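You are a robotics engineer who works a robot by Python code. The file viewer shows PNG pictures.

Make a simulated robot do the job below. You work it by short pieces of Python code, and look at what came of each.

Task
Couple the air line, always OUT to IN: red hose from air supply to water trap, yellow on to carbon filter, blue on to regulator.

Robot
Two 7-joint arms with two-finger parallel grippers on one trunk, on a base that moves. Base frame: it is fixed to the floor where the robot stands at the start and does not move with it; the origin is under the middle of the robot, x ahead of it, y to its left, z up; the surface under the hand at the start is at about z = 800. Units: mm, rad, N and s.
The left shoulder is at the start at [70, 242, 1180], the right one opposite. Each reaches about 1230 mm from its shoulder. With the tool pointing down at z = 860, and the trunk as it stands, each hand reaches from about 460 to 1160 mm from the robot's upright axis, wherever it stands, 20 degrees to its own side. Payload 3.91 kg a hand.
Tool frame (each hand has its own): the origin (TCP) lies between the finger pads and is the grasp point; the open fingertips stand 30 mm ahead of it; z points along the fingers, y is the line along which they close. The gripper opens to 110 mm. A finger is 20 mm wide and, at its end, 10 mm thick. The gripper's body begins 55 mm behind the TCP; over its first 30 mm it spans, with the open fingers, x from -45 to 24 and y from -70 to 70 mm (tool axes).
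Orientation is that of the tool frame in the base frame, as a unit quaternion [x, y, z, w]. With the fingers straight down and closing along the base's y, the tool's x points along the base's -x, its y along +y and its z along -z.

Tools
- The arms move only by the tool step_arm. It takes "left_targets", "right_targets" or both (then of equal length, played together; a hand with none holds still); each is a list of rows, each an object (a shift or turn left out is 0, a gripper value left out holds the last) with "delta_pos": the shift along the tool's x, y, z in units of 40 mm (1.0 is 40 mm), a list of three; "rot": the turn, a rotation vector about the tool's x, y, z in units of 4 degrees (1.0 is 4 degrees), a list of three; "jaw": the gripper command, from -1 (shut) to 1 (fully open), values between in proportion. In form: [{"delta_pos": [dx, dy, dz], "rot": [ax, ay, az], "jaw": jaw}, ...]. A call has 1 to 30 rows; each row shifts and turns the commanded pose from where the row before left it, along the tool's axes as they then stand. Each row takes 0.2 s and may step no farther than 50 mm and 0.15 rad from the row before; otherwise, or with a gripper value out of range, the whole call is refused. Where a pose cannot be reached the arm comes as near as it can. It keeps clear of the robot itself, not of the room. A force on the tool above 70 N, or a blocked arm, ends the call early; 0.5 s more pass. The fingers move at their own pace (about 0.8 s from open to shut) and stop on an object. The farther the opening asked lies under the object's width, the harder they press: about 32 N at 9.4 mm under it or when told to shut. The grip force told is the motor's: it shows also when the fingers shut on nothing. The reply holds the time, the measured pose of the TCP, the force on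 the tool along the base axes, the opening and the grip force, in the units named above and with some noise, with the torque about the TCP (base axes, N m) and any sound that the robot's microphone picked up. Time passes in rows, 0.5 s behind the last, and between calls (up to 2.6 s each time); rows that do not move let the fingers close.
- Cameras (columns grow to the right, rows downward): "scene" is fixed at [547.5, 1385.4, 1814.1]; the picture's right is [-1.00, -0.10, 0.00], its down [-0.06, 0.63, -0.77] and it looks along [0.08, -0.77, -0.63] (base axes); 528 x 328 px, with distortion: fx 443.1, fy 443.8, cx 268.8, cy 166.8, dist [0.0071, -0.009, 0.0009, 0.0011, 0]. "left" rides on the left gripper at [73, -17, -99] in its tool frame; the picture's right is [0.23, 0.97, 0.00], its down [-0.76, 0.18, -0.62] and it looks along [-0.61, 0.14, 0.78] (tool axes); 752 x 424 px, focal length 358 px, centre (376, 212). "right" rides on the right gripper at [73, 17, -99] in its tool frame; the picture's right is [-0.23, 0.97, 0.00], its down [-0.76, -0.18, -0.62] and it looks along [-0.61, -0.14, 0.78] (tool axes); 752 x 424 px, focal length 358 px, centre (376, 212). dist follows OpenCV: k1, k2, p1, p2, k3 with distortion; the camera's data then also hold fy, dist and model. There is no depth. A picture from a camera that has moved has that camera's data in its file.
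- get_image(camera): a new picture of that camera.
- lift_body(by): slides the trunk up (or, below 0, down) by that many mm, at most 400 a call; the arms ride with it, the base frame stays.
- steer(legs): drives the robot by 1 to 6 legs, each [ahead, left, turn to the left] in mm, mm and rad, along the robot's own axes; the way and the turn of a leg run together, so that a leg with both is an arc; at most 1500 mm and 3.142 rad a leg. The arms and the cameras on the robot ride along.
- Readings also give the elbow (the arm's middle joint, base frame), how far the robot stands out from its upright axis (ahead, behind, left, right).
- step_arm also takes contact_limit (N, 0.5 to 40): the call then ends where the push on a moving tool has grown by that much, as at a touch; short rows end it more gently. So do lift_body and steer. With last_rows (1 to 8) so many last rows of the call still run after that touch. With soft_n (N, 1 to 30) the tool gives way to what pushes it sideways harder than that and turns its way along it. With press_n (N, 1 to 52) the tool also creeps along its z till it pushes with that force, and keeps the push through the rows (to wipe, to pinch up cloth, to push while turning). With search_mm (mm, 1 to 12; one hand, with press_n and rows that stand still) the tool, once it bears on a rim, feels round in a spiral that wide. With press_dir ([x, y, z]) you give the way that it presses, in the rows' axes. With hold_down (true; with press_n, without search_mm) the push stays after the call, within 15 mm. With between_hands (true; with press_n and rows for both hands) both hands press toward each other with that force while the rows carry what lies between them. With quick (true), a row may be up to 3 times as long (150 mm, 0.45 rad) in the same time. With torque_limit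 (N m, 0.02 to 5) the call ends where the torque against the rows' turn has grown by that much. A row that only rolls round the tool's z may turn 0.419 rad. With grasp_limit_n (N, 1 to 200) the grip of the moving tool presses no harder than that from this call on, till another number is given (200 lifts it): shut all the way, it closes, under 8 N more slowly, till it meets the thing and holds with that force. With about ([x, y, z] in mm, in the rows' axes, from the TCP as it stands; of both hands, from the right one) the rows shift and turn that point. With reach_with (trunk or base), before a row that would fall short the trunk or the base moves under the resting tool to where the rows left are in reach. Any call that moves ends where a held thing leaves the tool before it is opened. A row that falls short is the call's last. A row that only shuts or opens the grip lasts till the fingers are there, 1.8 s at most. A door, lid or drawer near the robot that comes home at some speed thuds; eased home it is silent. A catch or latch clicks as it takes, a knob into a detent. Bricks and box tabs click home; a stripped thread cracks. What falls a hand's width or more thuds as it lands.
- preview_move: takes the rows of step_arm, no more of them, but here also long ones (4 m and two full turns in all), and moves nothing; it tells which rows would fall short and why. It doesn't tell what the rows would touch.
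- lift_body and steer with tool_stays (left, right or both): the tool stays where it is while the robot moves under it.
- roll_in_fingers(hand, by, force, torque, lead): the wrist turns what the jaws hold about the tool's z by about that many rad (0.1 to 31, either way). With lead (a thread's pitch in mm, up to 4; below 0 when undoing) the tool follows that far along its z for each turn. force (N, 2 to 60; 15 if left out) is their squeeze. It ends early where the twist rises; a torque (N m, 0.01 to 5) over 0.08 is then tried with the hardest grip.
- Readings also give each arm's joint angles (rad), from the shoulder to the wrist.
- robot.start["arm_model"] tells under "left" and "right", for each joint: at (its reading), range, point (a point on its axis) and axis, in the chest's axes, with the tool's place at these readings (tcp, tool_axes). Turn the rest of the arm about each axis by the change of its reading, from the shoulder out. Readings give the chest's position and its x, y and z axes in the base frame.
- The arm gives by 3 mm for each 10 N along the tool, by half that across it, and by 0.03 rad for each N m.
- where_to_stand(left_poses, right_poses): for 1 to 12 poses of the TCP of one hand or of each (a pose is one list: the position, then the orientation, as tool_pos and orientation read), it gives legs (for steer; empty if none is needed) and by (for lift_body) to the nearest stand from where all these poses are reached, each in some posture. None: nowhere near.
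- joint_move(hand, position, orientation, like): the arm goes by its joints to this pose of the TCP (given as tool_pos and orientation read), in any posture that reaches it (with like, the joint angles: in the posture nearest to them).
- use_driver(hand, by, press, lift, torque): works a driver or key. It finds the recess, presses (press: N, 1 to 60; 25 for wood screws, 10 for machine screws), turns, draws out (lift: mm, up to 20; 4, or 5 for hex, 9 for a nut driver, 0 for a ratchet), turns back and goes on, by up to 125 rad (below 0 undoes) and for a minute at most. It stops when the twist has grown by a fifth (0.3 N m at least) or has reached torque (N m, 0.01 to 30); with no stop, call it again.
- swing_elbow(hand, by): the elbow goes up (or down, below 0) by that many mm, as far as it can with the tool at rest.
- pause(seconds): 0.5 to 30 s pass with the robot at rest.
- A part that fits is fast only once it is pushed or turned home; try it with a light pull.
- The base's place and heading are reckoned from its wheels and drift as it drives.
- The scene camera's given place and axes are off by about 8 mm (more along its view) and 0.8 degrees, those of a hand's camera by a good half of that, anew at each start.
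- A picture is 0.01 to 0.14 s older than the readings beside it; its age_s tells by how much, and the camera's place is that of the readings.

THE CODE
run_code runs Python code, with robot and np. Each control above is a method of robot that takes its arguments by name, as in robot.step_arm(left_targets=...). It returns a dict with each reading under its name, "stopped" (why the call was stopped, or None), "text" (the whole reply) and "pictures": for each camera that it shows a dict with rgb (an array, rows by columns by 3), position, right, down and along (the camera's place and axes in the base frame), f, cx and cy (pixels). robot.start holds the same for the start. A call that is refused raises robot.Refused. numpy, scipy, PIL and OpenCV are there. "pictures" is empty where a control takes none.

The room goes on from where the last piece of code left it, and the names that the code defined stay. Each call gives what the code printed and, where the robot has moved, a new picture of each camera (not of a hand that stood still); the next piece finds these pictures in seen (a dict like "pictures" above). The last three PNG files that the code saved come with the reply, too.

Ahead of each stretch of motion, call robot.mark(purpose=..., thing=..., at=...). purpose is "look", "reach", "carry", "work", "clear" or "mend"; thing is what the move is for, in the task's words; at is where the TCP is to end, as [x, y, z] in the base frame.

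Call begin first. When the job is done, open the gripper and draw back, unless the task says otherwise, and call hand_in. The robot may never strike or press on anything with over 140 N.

Request:
begin()

```text
The code runs in /workdir/runs/start0.
time_s: 0.0
left_tool_pos: [639.1, 434.6, 1328.8]
left_orientation: [0.0, 1.0, 0.0, 0.0]
left_ft_force: [-0.4, 0.6, -0.8]
left_ft_torque: [0.0, 0.0, 0.01]
left_opening: 109.8
left_gripper_force: 0.1
left_joint angles: [-0.22, 2.241, 0.476, 1.864, 2.243, -1.539, 0.524]
left_elbow: [177.8, 656.5, 1513.3]
right_tool_pos: [731.2, -112.0, 1358.8]
right_orientation: [-0.001, 1.0, -0.001, 0.0]
right_ft_force: [-0.3, 0.4, 0.1]
right_ft_torque: [0.02, 0.01, 0.02]
right_opening: 110.1
right_gripper_force: 0.2
right_joint angles: [1.876, 0.586, -1.26, 1.649, -1.258, 2.011, -1.967]
right_elbow: [514.5, -509.8, 1330.5]
trunk travel left (down, up): [-625.0, 315.0]
robot x, y, heading: [1.2, -0.3, 0.003]
stands out: [792.0, 270.0, 758.0, 603.0]
chest position: [9.6, 2.6, 1179.3]
chest axes: [[1.0, 0.0, -0.0084], [0.0, 1.0, -0.0018], [0.0084, 0.0018, 1.0]]
at 0 s; pictures: scene, right, left
```

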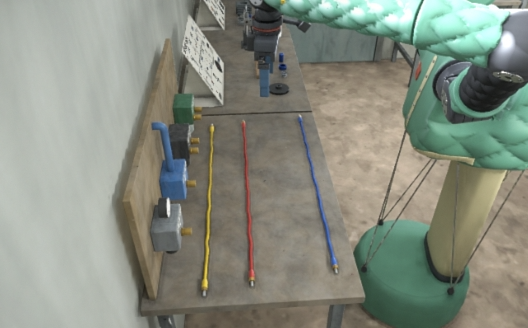

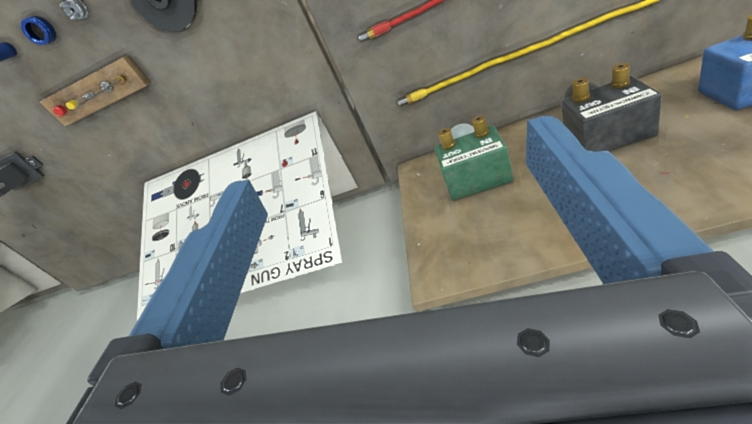

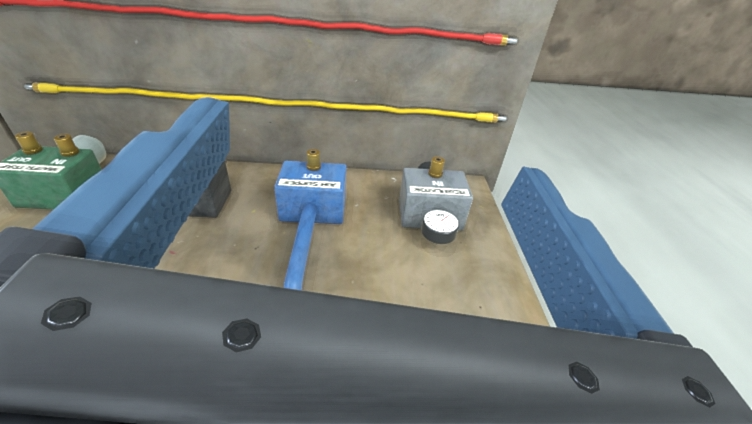

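```python
import numpy as np, cv2
from PIL import Image
S=robot.start
print(S.keys())
for k,p in S['pictures'].items():
    print(k,{a:(np.round(b,4) if a!='rgb' and not isinstance(b,str) else None) for a,b in p.items()})
print(S['arm_model'])
def up(p,name,box=None,s=3):
    im=Image.fromarray(np.asarray(p['rgb']).astype(np.uint8))
    if box: im=im.crop(box)
    im=im.resize((im.width*s,im.height*s),Image.LANCZOS); im.save(name)
up(S['pictures']['scene'],'s.png',(100,60,400,328),4)
up(S['pictures']['left'],'l.png',None,2)
up(S['pictures']['right'],'r.png',None,2)
```

```text
dict_keys(['stopped', 'text', 'time_s', 'left_tool_pos', 'left_orientation', 'left_ft_force', 'left_ft_torque', 'left_opening', 'left_gripper_force', 'left_joint angles', 'left_elbow', 'right_tool_pos', 'right_orientation', 'right_ft_force', 'right_ft_torque', 'right_opening', 'right_gripper_force', 'right_joint angles', 'right_elbow', 'trunk travel left (down, up)', 'robot x, y, heading', 'stands out', 'chest position', 'chest axes', 'pictures', 'arm_model'])
scene {'position': array([ 547.5, 1385.4, 1814.1]), 'right': array([-0.9952, -0.0982,  0.    ]), 'down': array([-0.0622,  0.6298, -0.7742]), 'along': array([ 0.076 , -0.7705, -0.6329]), 'f': np.float64(443.1), 'cx': np.float64(268.8), 'cy': np.float64(166.8), 'fy': np.float64(443.8), 'dist': array([ 0.0071, -0.009 ,  0.0009,  0.0011,  0.    ]), 'model': None, 'age_s': np.float64(0.03), 'rgb': None}
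right {'position': array([ 658.9,  -92.6, 1458.2]), 'right': array([ 0.2267,  0.9739, -0.0018]), 'down': array([ 0.763 , -0.1764,  0.6219]), 'along': array([ 0.6055, -0.1424, -0.7831]), 'f': np.float64(357.8), 'cx': np.float64(376.0), 'cy': np.float64(212.0), 'age_s': np.float64(0.023), 'rgb': None}
left {'position': array([ 566. ,  416.7, 1425.4]), 'right': array([-2.286e-01,  9.735e-01,  2.000e-04]), 'down': array([0.7613, 0.1786, 0.6233]), 'along': array([ 0.6068,  0.1427, -0.782 ]), 'f': np.float64(357.8), 'cx': np.float64(376.0), 'cy': np.float64(212.0), 'age_s': np.float64(0.04), 'rgb': None}
{'left': {'at': [-0.21904, 2.24153, 0.47613, 1.86314, 2.24275, -1.54008, 0.5229], 'range': [[-1.15192, 2.96706], [-0.40143, 2.56563], [-2.56563, 2.56563], [0.03491, 2.51327], [-2.86234, 2.86234], [-2.00713, 2.00713], [-3.00197, 3.00197]], 'point': [[60.0, 153.8, 1.5], [60.0, 240.4, 1.7], [81.1, 367.3, 100.5], [165.4, 652.9, 337.3], [318.5, 598.0, 357.8], [612.7, 428.8, 351.8], [613.6, 428.9, 296.8]], 'axis': [[0.0, -1.0, -0.0018], [0.9779, 0.0004, -0.2091], [-0.13, -0.7823, -0.6092], [0.3026, 0.5538, -0.7757], [-0.8667, 0.4985, 0.0178], [-0.4987, -0.8667, -0.0108], [-0.0165, -0.003, 0.9999]], 'slides': [False, False, False, False, False, False, False], 'tcp': [615.9, 429.3, 161.8], 'tool_axes': [[-0.9999, -0.0007, -0.0165], [-0.0007, 1.0, 0.003], [0.0165, 0.003, -0.9999]]}, 'right': {'at': [1.87571, 0.58661, -1.2596, 1.65021, -1.25751, 2.01079, -1.96768], 'range': [[-1.15192, 2.96706], [-0.40143, 2.56563], [-2.56563, 2.56563], [0.03491, 2.51327], [-2.86234, 2.86234], [-2.00713, 2.00713], [-3.00197, 3.00197]], 'point': [[60.0, -158.0, 1.0], [60.0, -244.6, 0.8], [188.6, -334.5, 42.3], [503.6, -514.8, 156.0], [588.9, -399.9, 236.0], [705.3, -116.9, 383.1], [706.2, -116.8, 328.1]],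 'axis': [[0.0, -1.0, -0.0018], [0.3082, 0.0017, -0.9513], [0.7923, -0.554, 0.2557], [-0.4546, -0.2565, 0.853], [0.3429, 0.8334, 0.4334], [-0.9221, 0.3866, -0.014], [0.0161, 0.0022, -0.9999]], 'slides': [False, False, False, False, False, False, False], 'tcp': [708.3, -116.5, 193.1], 'tool_axes': [[-0.9999, 0.0001, -0.0161], [0.0001, 1.0, 0.0022], [0.0161, 0.0022, -0.9999]]}}
at 0 s; pictures: s.png, l.png, r.png
```

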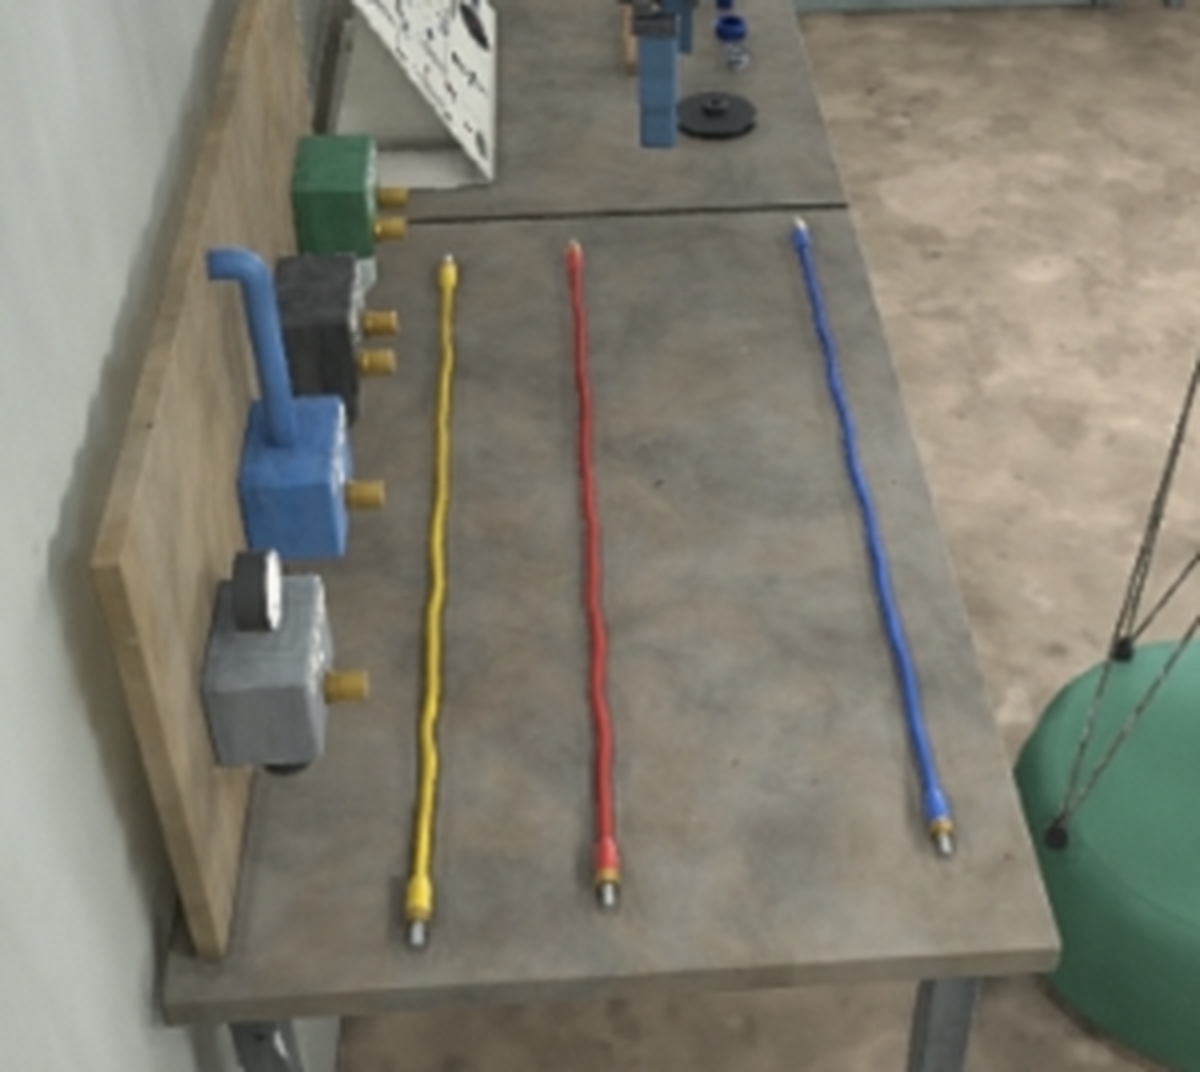

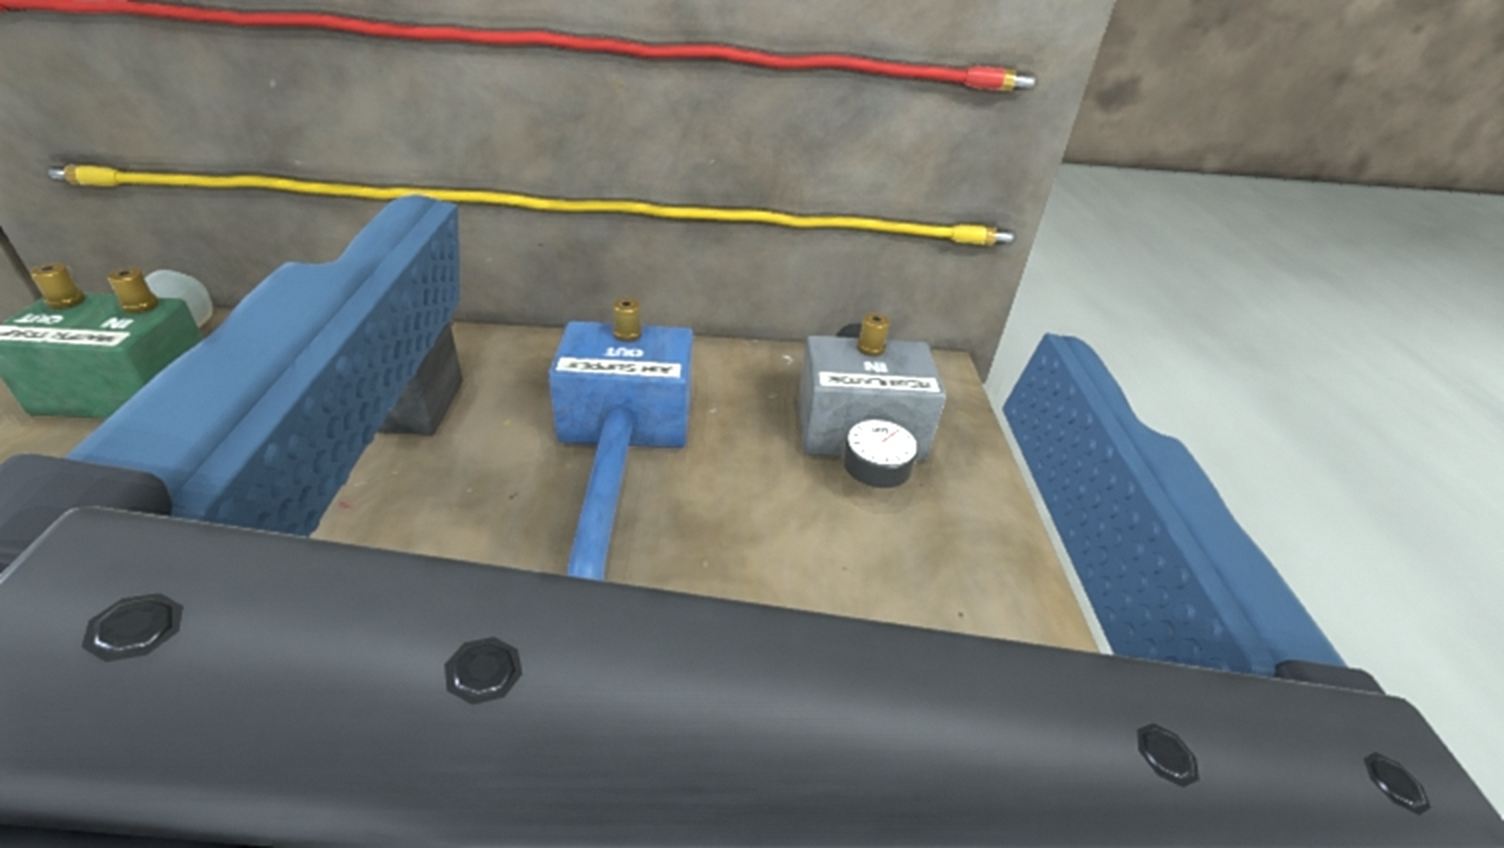

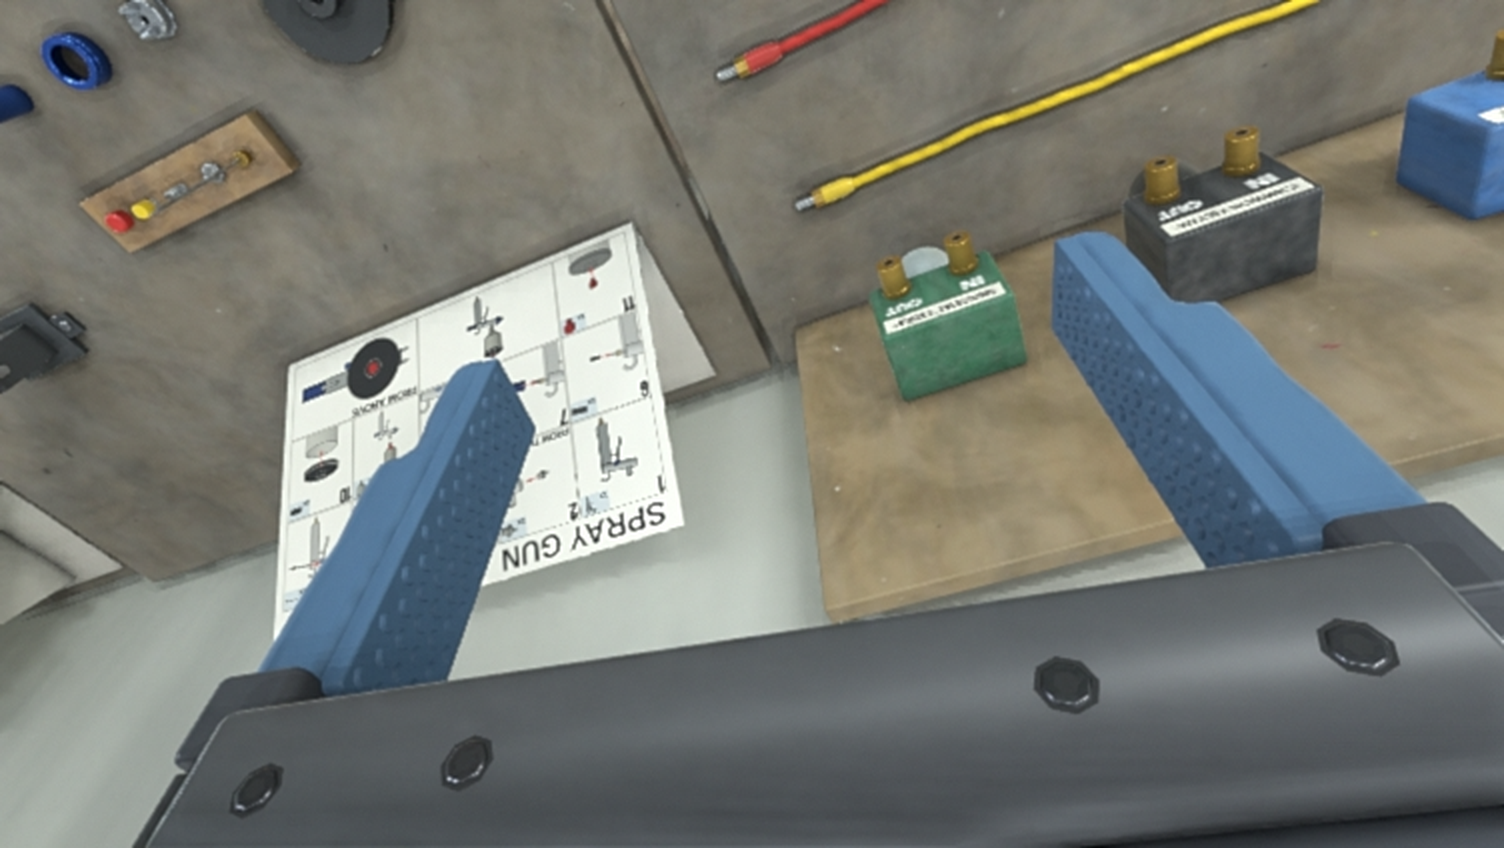

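```python
from scipy.spatial.transform import Rotation as Rot
from PIL import ImageDraw
P0=S['pictures']
def ray(p,u,v):
    f=p['f']; fy=p.get('fy',f)
    x=(u-p['cx'])/f; y=(v-p['cy'])/fy
    if 'dist' in p and p['dist'] is not None:
        K=np.array([[f,0,p['cx']],[0,fy,p['cy']],[0,0,1.]])
        x,y=cv2.undistortPoints(np.array([[[u,v]]],float),K,np.array(p['dist'],float))[0,0]
    d=np.array(p['along'])+x*np.array(p['right'])+y*np.array(p['down'])
    return np.array(p['position'],float),d/np.linalg.norm(d)
def proj(p,X):
    d=np.array(X,float)-np.array(p['position'])
    z=d@p['along']; x=d@p['right']/z; y=d@p['down']/z
    return np.array([p['cx']+p['f']*x,p['cy']+p.get('fy',p['f'])*y])
def onplane(p,u,v,val,ax=2):
    o,d=ray(p,u,v); return o+d*(val-o[ax])/d[ax]
def tri(*obs):
    A=np.zeros((3,3));b=np.zeros(3);rs=[]
    for p,u,v in obs:
        o,d=ray(p,u,v);M=np.eye(3)-np.outer(d,d);A+=M;b+=M@o;rs.append((o,M))
    X=np.linalg.solve(A,b)
    return X,[float(np.linalg.norm(M@(X-o))) for o,M in rs]
def crop(p,name,box,s=6,grid=10,rot=False):
    im=Image.fromarray(np.asarray(p['rgb']).astype(np.uint8)).crop(box)
    im=im.resize((im.width*s,im.height*s),Image.BICUBIC)
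    if rot: im=im.rotate(180)
    elif grid:
        d=ImageDraw.Draw(im)
        for u in range((box[0]//grid+1)*grid,box[2],grid):
            x=(u-box[0]+.5)*s; d.line([(x,0),(x,8)],fill='white'); d.text((x+2,8),str(u),fill='white')
        for v in range((box[1]//grid+1)*grid,box[3],grid):
            y=(v-box[1]+.5)*s; d.line([(0,y),(8,y)],fill='white'); d.text((10,y-5),str(v),fill='white')
    im.save(name)
def avg(cam,n=6):
    ps=[robot.get_image(camera=cam) for i in range(n)]
    ps=[q['pictures'][cam] for q in ps]
    p=dict(ps[-1]); p['rgb']=np.mean([np.asarray(q['rgb'],float) for q in ps],0)
    for k in ['position','right','down','along']: p[k]=np.mean([q[k] for q in ps],0)
    return p
A0={c:avg(c) for c in ['scene','left','right']}
for c in A0: print(c,[np.round(A0[c][k],4) for k in ['position','right','down','along']])
crop(A0['right'],'a.png',(420,50,680,200),6,rot=True)
crop(A0['left'],'b.png',(260,130,490,250),6,rot=True)
crop(A0['left'],'c.png',(0,60,160,220),6,rot=True)
```

```text
scene [array([ 547.5, 1385.4, 1814.1]), array([-0.9952, -0.0982,  0.    ]), array([-0.0622,  0.6298, -0.7742]), array([ 0.076 , -0.7705, -0.6329])]
left [array([ 566. ,  416.7, 1425.4]), array([-2.286e-01,  9.735e-01,  2.000e-04]), array([0.7613, 0.1786, 0.6233]), array([ 0.6068,  0.1427, -0.782 ])]
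right [array([ 658.9,  -92.6, 1458.2]), array([ 0.2267,  0.9739, -0.0018]), array([ 0.763 , -0.1764,  0.6219]), array([ 0.6055, -0.1424, -0.7831])]
at 0 s; pictures: a.png, b.png, c.png
```

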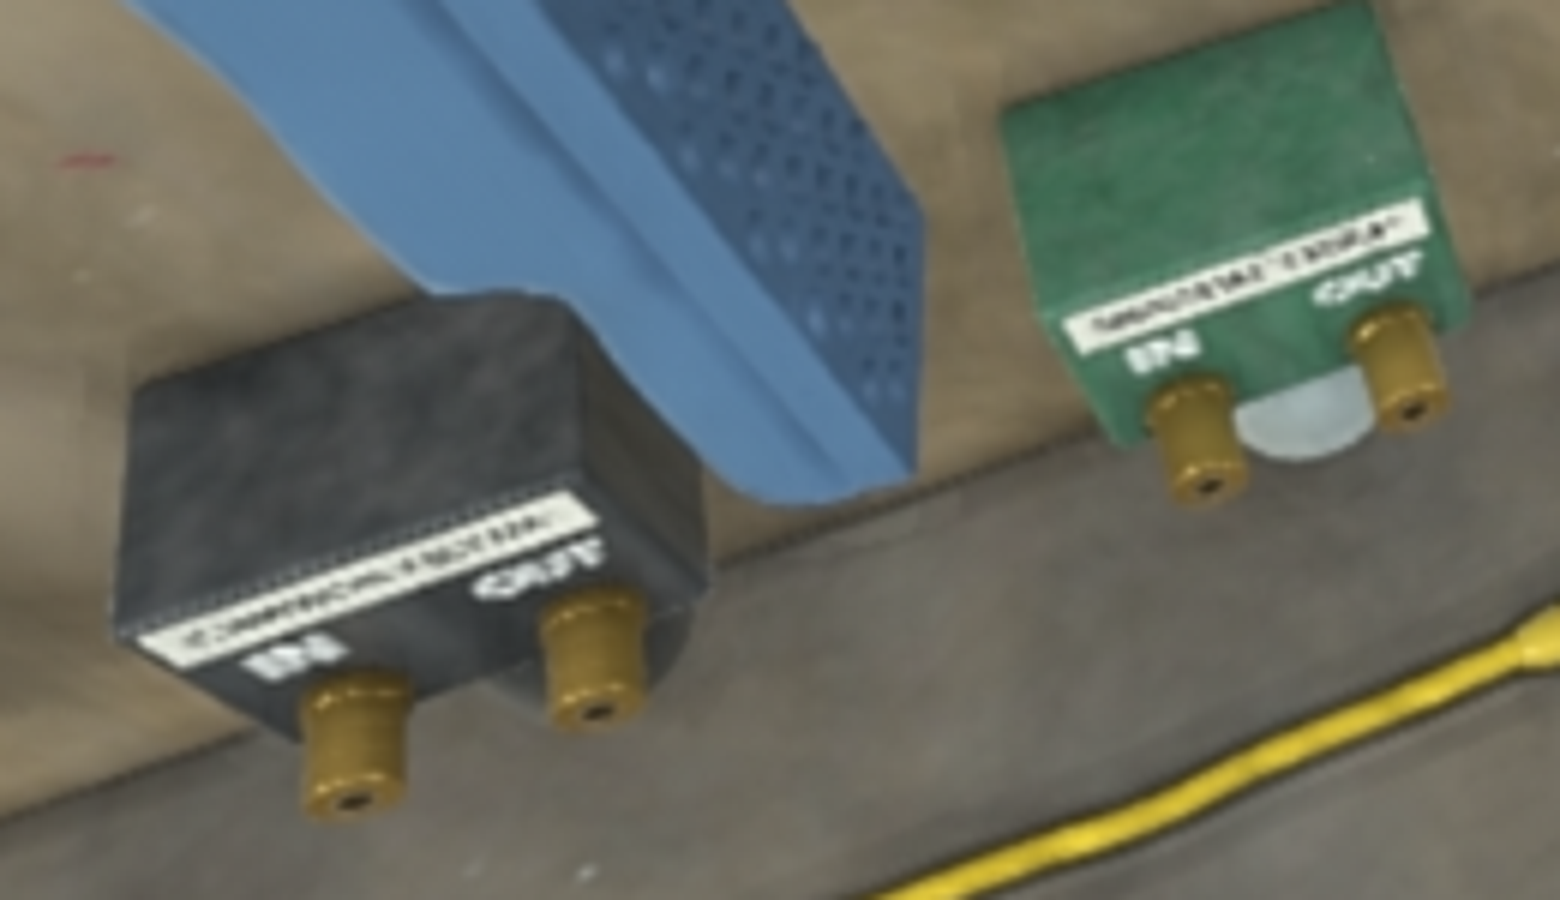

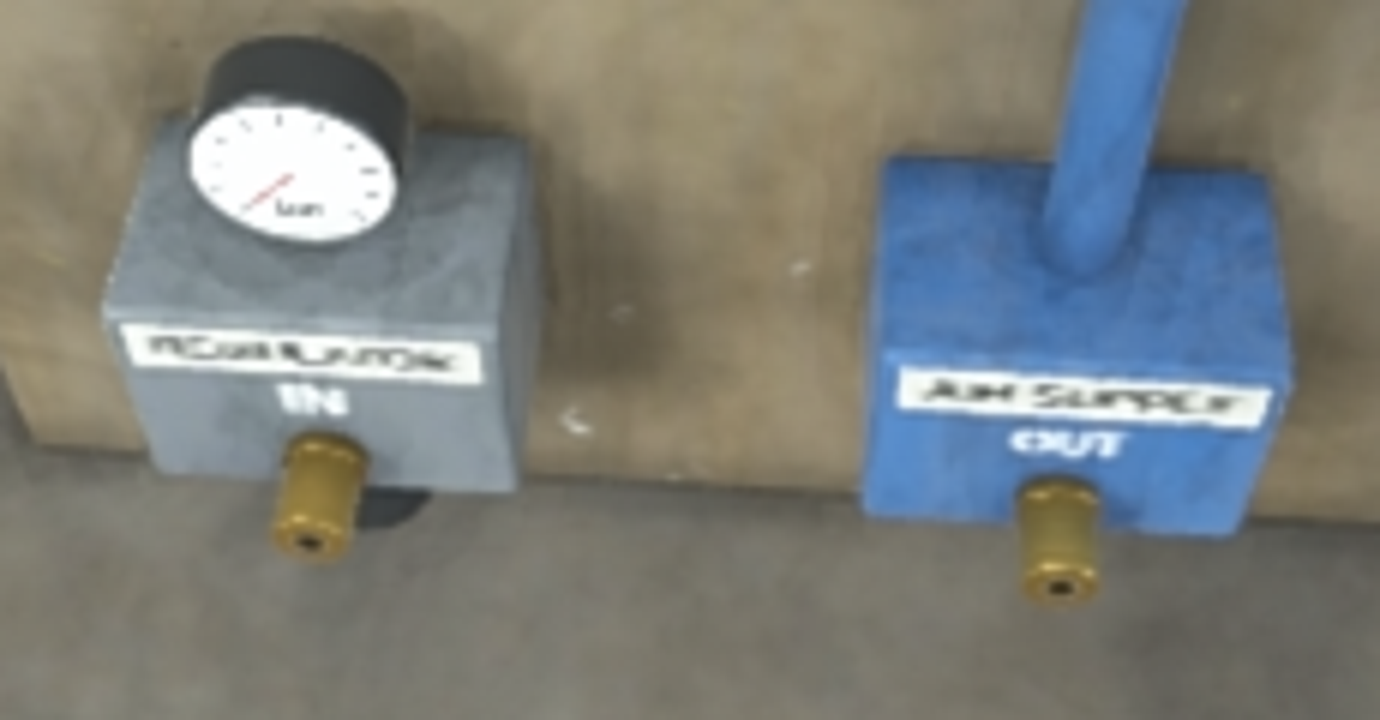

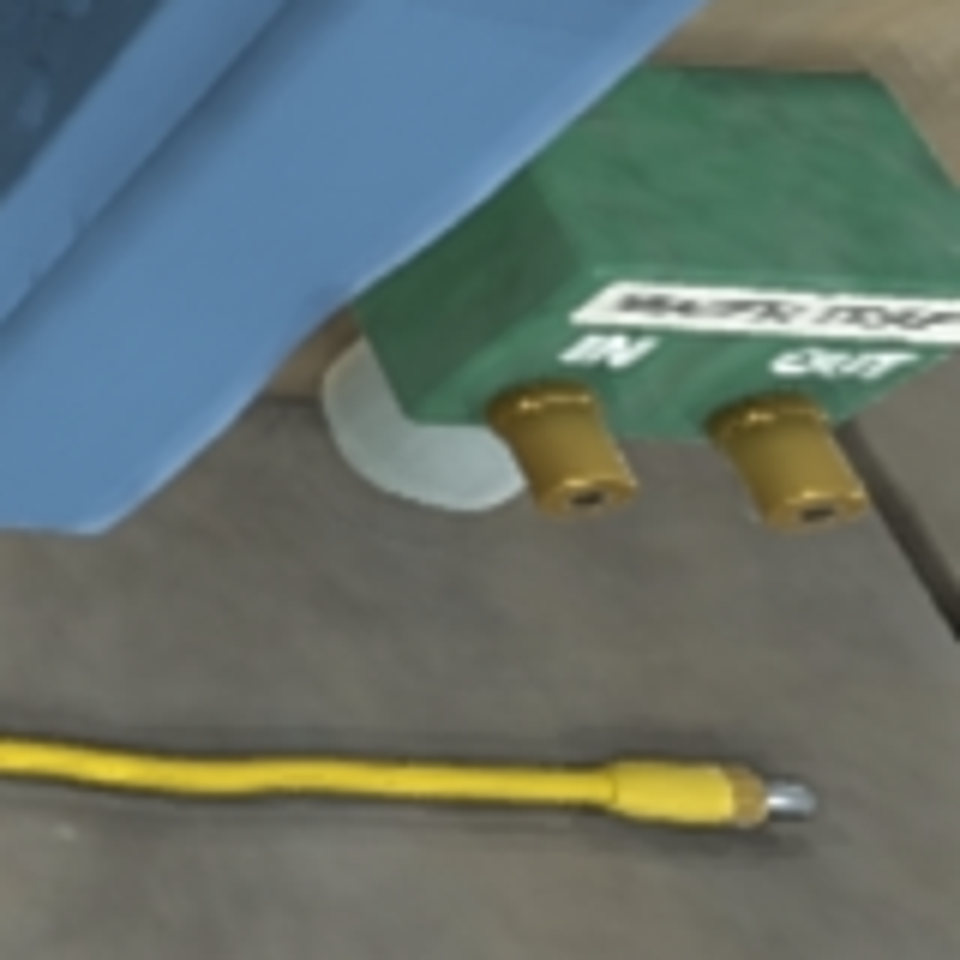

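```python
crop(A0['scene'],'a.png',(160,90,260,310),6)
crop(A0['scene'],'b.png',(230,100,380,310),6)
L,R,Sc=A0['left'],A0['right'],A0['scene']
def r180(box,x,y,s=6): return (box[2]-x/s-.5, box[3]-y/s-.5)
bR=(420,50,680,200); bL=(260,130,490,250); bL2=(0,60,160,220)
px={'trapIN_R':r180(bR,1209,486),'trapOUT_R':r180(bR,1412,411),'filIN_R':r180(bR,354,802),'filOUT_R':r180(bR,597,712),
'reg_L':r180(bL,309,542),'sup_L':r180(bL,1060,587),'trapIN_L':r180(bL2,586,497),'trapOUT_L':r180(bL2,815,513)}
print(px)
print(tri((L,*px['trapIN_L']),(R,*px['trapIN_R'])))
print(tri((L,*px['trapOUT_L']),(R,*px['trapOUT_R'])))
print('yel tip',tri((L,*r180(bL2,815,803)),(R,397,102.5)))
```

```text
{'trapIN_R': (478.0, 118.5), 'trapOUT_R': (444.16666666666663, 131.0), 'filIN_R': (620.5, 65.83333333333334), 'filOUT_R': (580.0, 80.83333333333333), 'reg_L': (438.0, 159.16666666666669), 'sup_L': (312.83333333333337, 151.66666666666669), 'trapIN_L': (61.83333333333333, 136.66666666666669), 'trapOUT_L': (23.666666666666657, 134.0)}
(array([920.41132497,   8.42488839, 928.42639943]), [1.8891644632055973, 1.8891644632054228])
(array([928.52282652, -45.60266576, 929.55279546]), [2.367136646744734, 2.3671366467444637])
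yel tip (array([ 908.28733552, -113.48055558,  821.2436797 ]), [2.5564576659619767, 2.556457665961985])
at 0 s; pictures: a.png, b.png
```

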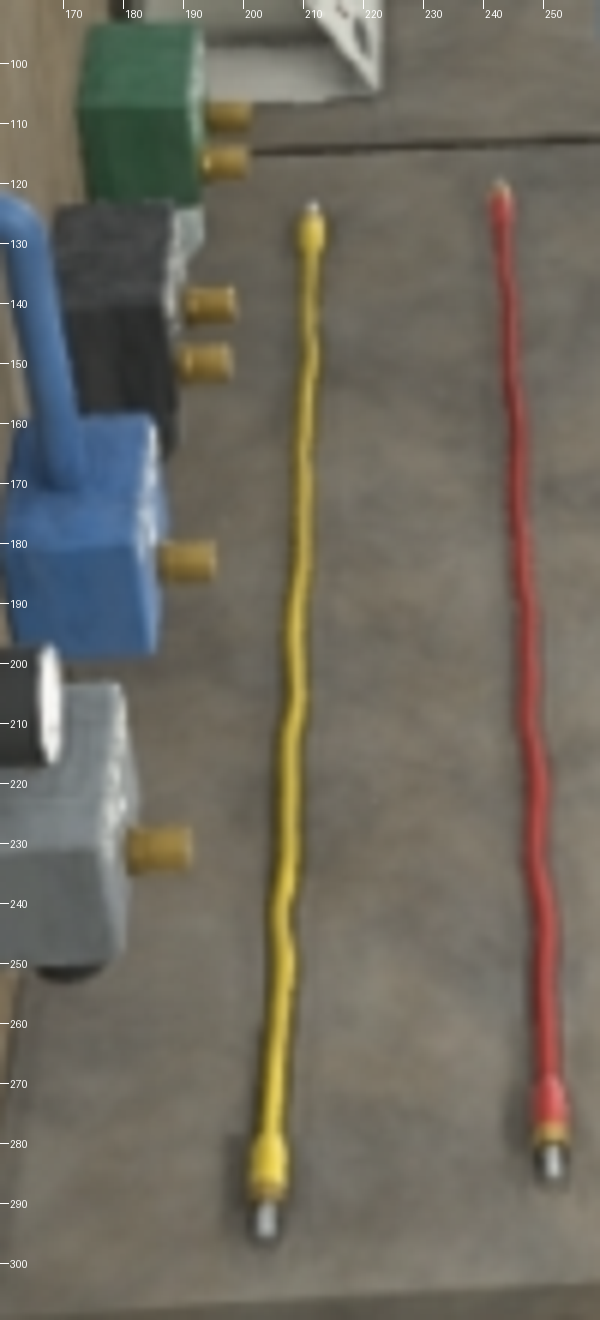

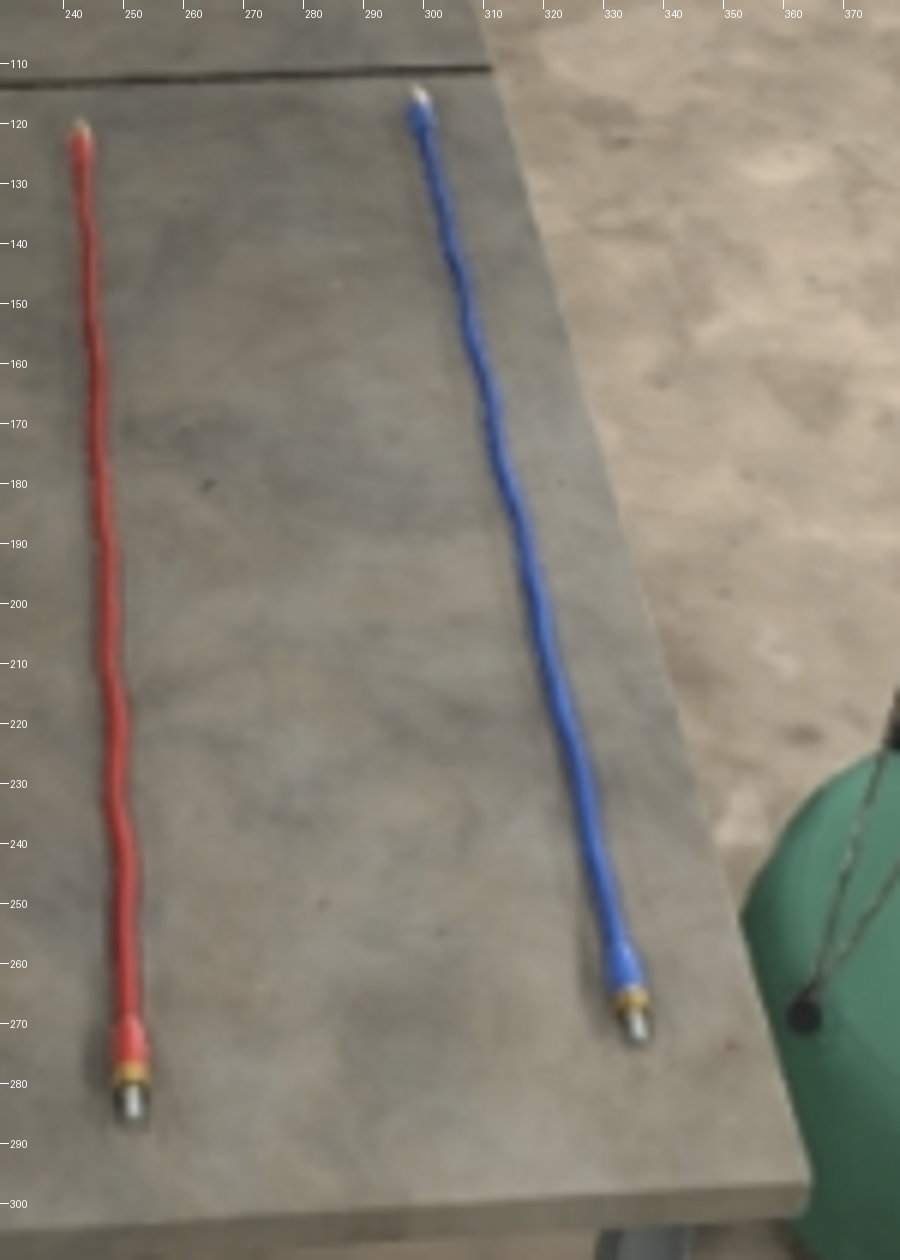

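```python
from scipy.optimize import least_squares
obs={
'trapIN':[('left',*px['trapIN_L']),('right',*px['trapIN_R']),('scene',200.8,116.3)],
'trapOUT':[('left',*px['trapOUT_L']),('right',*px['trapOUT_R']),('scene',201.2,108.5)],
'filIN':[('right',*px['filIN_R']),('scene',198,149.5)],
'filOUT':[('right',*px['filOUT_R']),('scene',198.7,140)],
'sup':[('left',*px['sup_L']),('scene',195.2,183)],
'reg':[('left',*px['reg_L']),('scene',191.2,230.8)],
'yelR':[('left',*r180(bL2,815,803)),('right',397,102.5),('scene',211.5,123.3)],
'yelL':[('left',506.5,118.5),('scene',203.7,295.3)],
'redL':[('left',517,40.3),('scene',251.6,285.3)],
'redR':[('right',357.5,37.7),('scene',243,119)],
}
for k,o in obs.items():
    X,e=tri(*[(A0[c],u,v) for c,u,v in o]); print(k,X.round(1),np.round(e,1))
def adj(p,d):
    q=dict(p); Rm=Rot.from_rotvec(d[3:6]).as_matrix()
    q['position']=np.array(p['position'])+d[:3]
    for k in ['right','down','along']: q[k]=Rm@np.array(p[k])
    return q
keys=list(obs); cams=['scene','left','right']
x0=np.concatenate([np.zeros(18)]+[tri(*[(A0[c],u,v) for c,u,v in obs[k]])[0] for k in keys])
def res(x):
    C={c:adj(A0[c],x[6*i:6*i+6]) for i,c in enumerate(cams)}
    r=[]
    for j,k in enumerate(keys):
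        X=x[18+3*j:21+3*j]
        for c,u,v in obs[k]: r+=list((proj(C[c],X)-[u,v])/0.6)
        if k[:3] in('yel','red'): r.append((X[2]-809)/4)
    for i,c in enumerate(cams):
        s=1 if c=='scene' else .55
        r+=list(x[6*i:6*i+3]/(5*s))+list(x[6*i+3:6*i+6]/(0.008*s))
    return np.array(r)
so=least_squares(res,x0); x=so.x
print(so.cost, x[:18].reshape(3,6).round(4))
PT={k:x[18+3*j:21+3*j] for j,k in enumerate(keys)}
for k in PT: print(k,PT[k].round(1))
ScA=adj(Sc,x[:6])
zz=np.mean([PT[k][2] for k in ['yelL','yelR','redL','redR']])
print('blueL',onplane(ScA,336,272.3,zz),onplane(ScA,333,257,zz),'blueR',onplane(ScA,299.3,113.7,zz),onplane(ScA,300,121.5,zz))
print('table corners',onplane(ScA,364.5,296.5,zz-9),onplane(ScA,141,310,zz-9),onplane(ScA,311.5,111,zz-9))
```

```text
trapIN [932.1   7.5 912.7] [10.8  4.8  9. ]
trapOUT [941.9 -48.2 912.2] [12.   5.   9.9]
filIN [898.9 221.1 912.2] [3.7 3.7]
filOUT [908.9 166.1 911.3] [3.8 3.8]
sup [873.7 381.3 904.4] [2.7 2.7]
reg [836.7 584.1 911.9] [3.2 3.2]
yelR [ 923.1 -119.   798.5] [13.4  5.9 11.8]
yelL [783.  712.1 807.1] [4.4 4.4]
redL [658.8 668.5 808.1] [6.3 6.3]
redR [ 801.5 -157.8  794.5] [6.8 6.8]
6.53721495351701 [[-2.4174e+00  5.3080e+00  2.3790e+00 -7.0000e-03  3.4000e-03 -8.0000e-03]
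 [ 1.8589e+00 -3.2000e-03 -4.2279e+00  1.3000e-03 -4.0000e-04  3.0000e-03]
 [-1.1277e+00 -1.6025e+00 -6.9660e-01 -2.9000e-03  1.7000e-03 -5.0000e-04]]
trapIN [924.    7.2 919.8]
trapOUT [932.8 -47.7 920.2]
filIN [889.  212.1 919.1]
filOUT [898.4 157.6 919.2]
sup [860.4 384.8 921.2]
reg [827.7 581.2 921.2]
yelR [ 913.  -117.2  809.5]
yelL [776.1 708.3 813.1]
redL [652.7 665.4 813.3]
redR [ 789.2 -159.9  809. ]
blueL [424.61649173 597.24862926 811.22402049] [431.71514746 543.50271142 811.22402049] blueR [ 556.95584966 -220.5687808   811.22402049] [ 551.83761294 -160.46972218  811.22402049]
table corners [349.85736745 662.91233172 802.22402049] [931.98790684 758.7447136  802.22402049] [ 505.3740393  -261.89298382  802.22402049]
at 0 s; pictures: none, as the robot has not moved
```

```python
O=PT['trapOUT'].copy(); O[2]=0
sv=PT['reg']-PT['trapOUT']; sv[2]=0; sv/=np.linalg.norm(sv); nv=np.array([sv[1],-sv[0],0]); Z=np.array([0,0,1.])
def sd(X): X=np.array(X)-O; return np.array([X@sv,-X@nv,X[2]])
def W(s,d,z): return O+s*sv-d*nv+z*Z
print(sv,nv,np.degrees(np.arctan2(nv[1],nv[0])))
for k in PT: print(k,sd(PT[k]).round(1))
LA=adj(L,x[6:12]); RA=adj(R,x[12:18])
def ond(p,u,v,d):
    o,r=ray(p,u,v); t=(-d-(o-O)@nv)/(r@nv); return sd(o+t*r)
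# regulator front face corners
for nm,(a,b) in {'top +s':(105,312),'top -s':(497,328),'bot +s':(158,470),'bot -s':(515,490)}.items():
    print('reg',nm,ond(LA,*r180(bL,a,b),-30).round(0))
print('reg sock base', ond(LA,*r180(bL,325,455),-30).round(0), ond(ScA,181,231,-30).round(0))
print('reg top corner',sd(tri((LA,*r180(bL,105,312)),(ScA,178,224))[0]).round(0),'back',sd(tri((LA,*r180(bL,165,120)),(ScA,152,225))[0]).round(0))
crop(A0['scene'],'a.png',(220,0,330,110),8)
crop(A0['left'],'b.png',(460,20,540,135),10)
crop(A0['right'],'c.png',(345,10,445,115),10)
```

```text
[-0.16480238  0.98632661  0.        ] [0.98632661 0.16480238 0.        ] 9.485754351666921
trapIN [ 5.560e+01 -4.000e-01  9.198e+02]
trapOUT [  0.    0.  920.2]
filIN [2.635e+02 3.000e-01 9.191e+02]
filOUT [2.082e+02 1.000e-01 9.192e+02]
sup [4.385e+02 1.000e-01 9.212e+02]
reg [637.7   0.  921.2]
yelR [-65.3  31.  809.5]
yelL [771.5  29.9 813.1]
redL [749.5 158.8 813.3]
redR [-87.  160.1 809. ]
reg top +s [687. -30. 980.]
reg top -s [587. -30. 982.]
reg bot +s [688. -30. 904.]
reg bot -s [587. -30. 905.]
reg sock base [639. -30. 917.] [623. -30. 907.]
reg top corner [682. -21. 994.] back [681. -86. 994.]
at 0 s; pictures: a.png, b.png, c.png
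```

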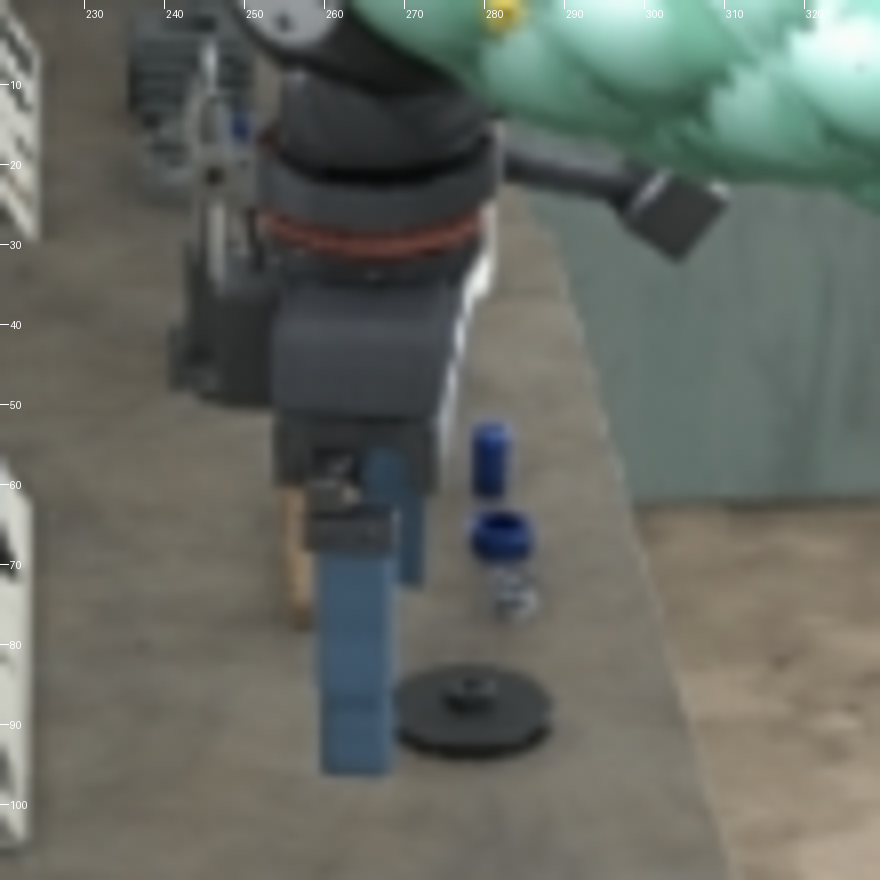

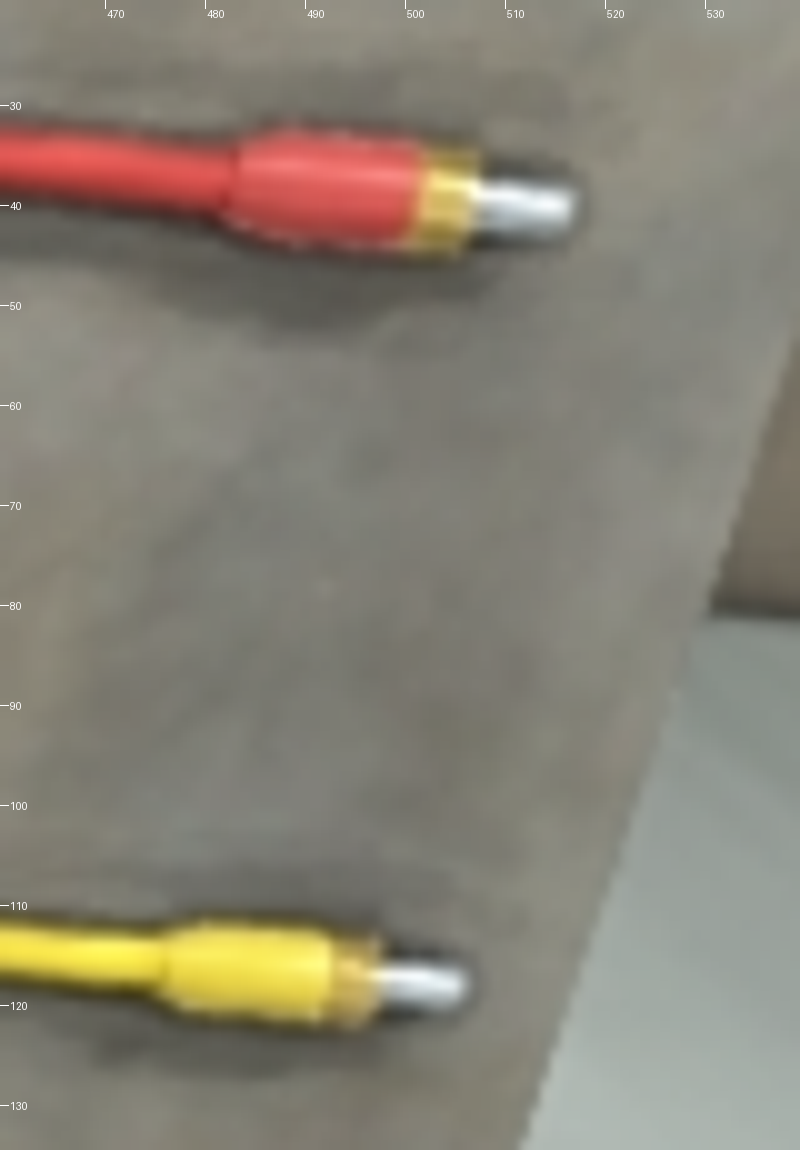

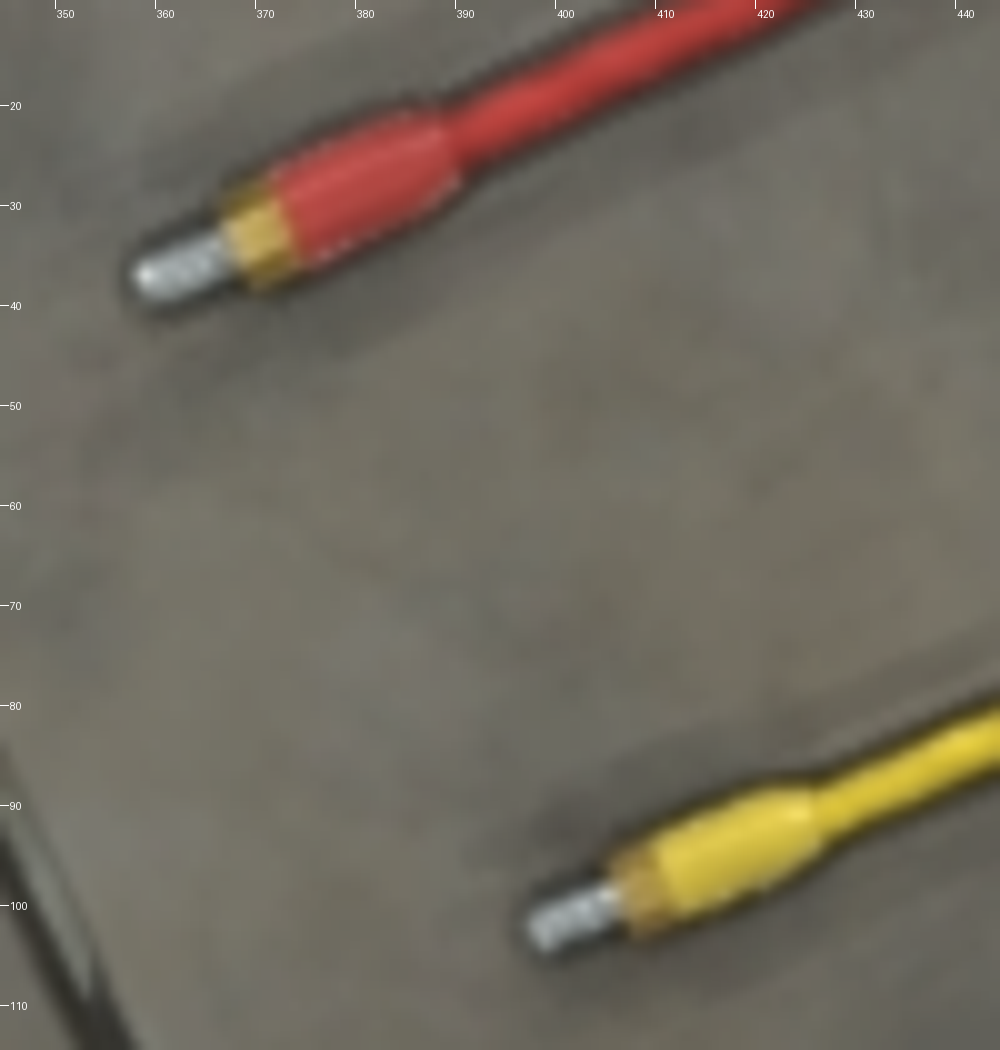

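```python
from scipy.spatial.transform import Slerp
from scipy.interpolate import CubicSpline, PchipInterpolator
R0=Rot.from_quat([0,1,0,0])
YB=np.degrees(np.arctan2(nv[1],nv[0]))
def RY(yaw): return Rot.from_euler('z',yaw,degrees=True)*R0   # plug points along base heading yaw
last=dict(S)
def pose(h): return np.array(last[h+'_tool_pos'],float),Rot.from_quat(last[h+'_orientation'])
CMD={h:pose(h) for h in('left','right')}
JAW={'left':1.,'right':1.}
def jw(mm): return mm/55-1
def dense(h,wps,start=None):
    p,r=start or CMD[h]
    Ps=np.array([p]+[np.array(w[0],float) for w in wps]); Rs=Rot.concatenate([r]+[w[1] for w in wps])
    seg=[max(np.linalg.norm(Ps[i+1]-Ps[i]),330*(Rs[i].inv()*Rs[i+1]).magnitude(),1e-3) for i in range(len(wps))]
    t=np.concatenate([[0],np.cumsum(seg)])
    u=np.linspace(0,t[-1],400)
    P=PchipInterpolator(t,Ps)(u) if len(wps)>1 else Ps[0]+np.outer(u/t[-1],Ps[1]-Ps[0])
    Rr=Slerp(t,Rs)(u)
    dl=np.maximum(np.linalg.norm(np.diff(P,axis=0),axis=1),330*(Rr[:-1].inv()*Rr[1:]).magnitude())
    c=np.concatenate([[0],np.cumsum(dl+1e-9)])
    return c,P,Rr
def prof(n):
    w=np.ones(n)
    if n>=5:
        w[0]=.4;w[1]=.8;w[-1]=.35;w[-2]=.7
    elif n>=3: w[0]=.6;w[-1]=.6
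    return np.cumsum(w)/w.sum(), w.max()/w.sum()
def nrows(Lg,step):
    n=1
    while prof(n)[1]*Lg>step: n+=1
    return n
def mkrows(h,D,n,jaw=None,jaw_from=0):
    c,P,Rr=D; f=prof(n)[0]*c[-1]; f[-1]=c[-1]
    Pn=np.array([np.interp(f,c,P[:,i]) for i in range(3)]).T; Rn=Slerp(c,Rr)(np.clip(f,0,c[-1]))
    p,r=P[0],Rr[0]; rows=[]
    for i in range(n):
        row={'delta_pos':[float(a) for a in r.inv().apply(Pn[i]-p)/40],'rot':[float(a) for a in np.degrees((r.inv()*Rn[i]).as_rotvec())/4]}
        if jaw is not None and i>=jaw_from: row['jaw']=float(jaw)
        rows.append(row); p,r=Pn[i],Rn[i]
    return rows,(p,r)
def show(res,hs=('left','right')):
    print('t',res.get('time_s'),'stopped:',res.get('stopped'))
    for h in hs:
        p,r=pose(h); e=(r*R0.inv()).as_euler('xyz',degrees=True)
        print(h,'pos',p,'sdz',sd(p).round(1),'rpy',e.round(1),'F',res[h+'_ft_force'],'T',res[h+'_ft_torque'],'open',res[h+'_opening'],'grip',res[h+'_gripper_force'],'cmd-meas',(CMD[h][0]-p).round(1))
    known=('time_s','left_','right_','trunk travel','robot x','stands out','chest')
    for l in res['text'].split('\n'):
        if l.strip() and not l.startswith(known): print('  >',l)
def go(left=None,right=None,step=42,jaw={},jaw_from=0,preview=False,hold=0,**kw):
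    global last
    Ds={h:dense(h,w) for h,w in(('left',left),('right',right)) if w}
    n=max(nrows(D[0][-1],step) for D in Ds.values())
    a={};ends={}
    for h,D in Ds.items():
        a[h+'_targets'],ends[h]=mkrows(h,D,n,jaw.get(h),jaw_from)
        a[h+'_targets']+= [{'delta_pos':[0,0,0]}]*hold
    if preview:
        r=robot.preview_move(**a); print(n,r['text']); return r
    res=robot.step_arm(**a,**kw); last=res
    for h in Ds: CMD[h]=ends[h] if not res['stopped'] else pose(h)
    show(res,Ds); return res
GR=35  # grip point behind the plug's tip
pl=W(749.5-GR,159,812+22); pr=W(-87+GR,160,810+22)
preL=[(pl+[0,0,95],RY(YB+90))]; preR=[(pr+[0,0,95],RY(YB-90))]
print(pl,pr)
go(left=preL,right=preR,preview=True)
poses=lambda l:[list(map(float,p))+list(map(float,r.as_quat())) for p,r in l]
print(robot.where_to_stand(left_poses=poses([(pl,RY(YB+90)),(W(438,20,943),RY(YB)),(W(0,20,943),RY(YB)),(W(638,20,943),RY(YB)),(W(736,30,833),RY(YB+80)),(W(685,396,833),RY(YB+90))]),right_poses=poses([(pr,RY(YB-90)),(W(55,20,943),RY(YB)),(W(208,20,943),RY(YB)),(W(-74,398,833),RY(YB-90))]))['text'])
```

```text
[658.23230936 630.81898513 834.        ] [ 783.56700484 -125.36516183  832.        ]
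16 every row is in reach
legs: [[75.0, 0.0, 0.0]]
by: 0.0
at 0 s; pictures: scene
```

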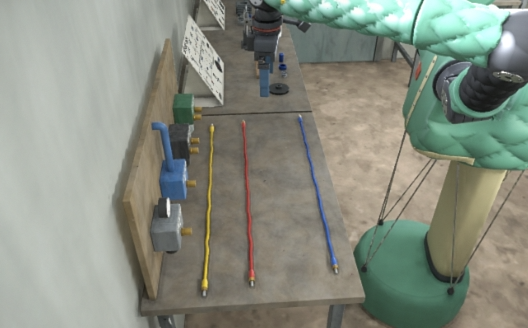

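```python
LP={'redL':(pl,RY(YB+90)),'sup':(W(438,20,943),RY(YB)),'trapOUT':(W(0,20,943),RY(YB)),'reg':(W(638,20,943),RY(YB)),'yelL':(W(736,30,833),RY(YB+80)),'blueL':(W(685,396,833),RY(YB+90)),'filIN':(W(263,20,943),RY(YB))}
RP={'redR':(pr,RY(YB-90)),'trapIN':(W(55,20,943),RY(YB)),'filOUT':(W(208,20,943),RY(YB)),'blueR':(W(-74,398,833),RY(YB-90))}
for k,v in LP.items():
    print(k,v[0].round(0),robot.where_to_stand(left_poses=poses([v]))['text'].replace('\n',' ')); go(left=[v],preview=True)
for k,v in RP.items():
    print(k,v[0].round(0),robot.where_to_stand(right_poses=poses([v]))['text'].replace('\n',' ')); go(right=[v],preview=True)
```

```text
redL [658. 631. 834.] legs: [] by: 0.0
16 every row is in reach
sup [841. 381. 943.] legs: [] by: 0.0
13 every row is in reach
trapOUT [913. -51. 943.] legs: [[75.0, 0.0, 0.0]] by: 0.0
18 left hand would fall short: row 12, 13, 14, 15, 16, 17, 18 (row 12: joint 1, 2 at its end (1 is at the shoulder); short by 33.0 mm and 0.0 rad; another posture of the arm reaches the last pose; with reach_with the robot looks for a place from which the rows are in reach)
reg [808. 578. 943.] legs: [] by: 0.0
13 every row is in reach
yelL [782. 673. 833.] legs: [] by: -100.0
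16 every row is in reach
blueL [429. 563. 833.] legs: [] by: 0.0
16 every row is in reach
filIN [870. 208. 943.] legs: [] by: 0.0
14 left hand would fall short: row 13, 14 (row 13: joint 1, 2 at its end (1 is at the shoulder); short by 5.0 mm and 0.0 rad; another posture of the arm reaches the last pose; with reach_with the robot looks for a place from which the rows are in reach)
redR [ 784. -125.  832.] legs: [] by: 0.0
15 every row is in reach
trapIN [904.   3. 943.] legs: [[75.0, 0.0, 0.0]] by: 0.0
13 every row is in reach
filOUT [879. 154. 943.] legs: [[75.0, 0.0, 0.0]] by: 0.0
15 every row is in reach
blueR [ 552. -186.  833.] legs: [] by: 0.0
16 every row is in reach
at 0 s; pictures: scene
```

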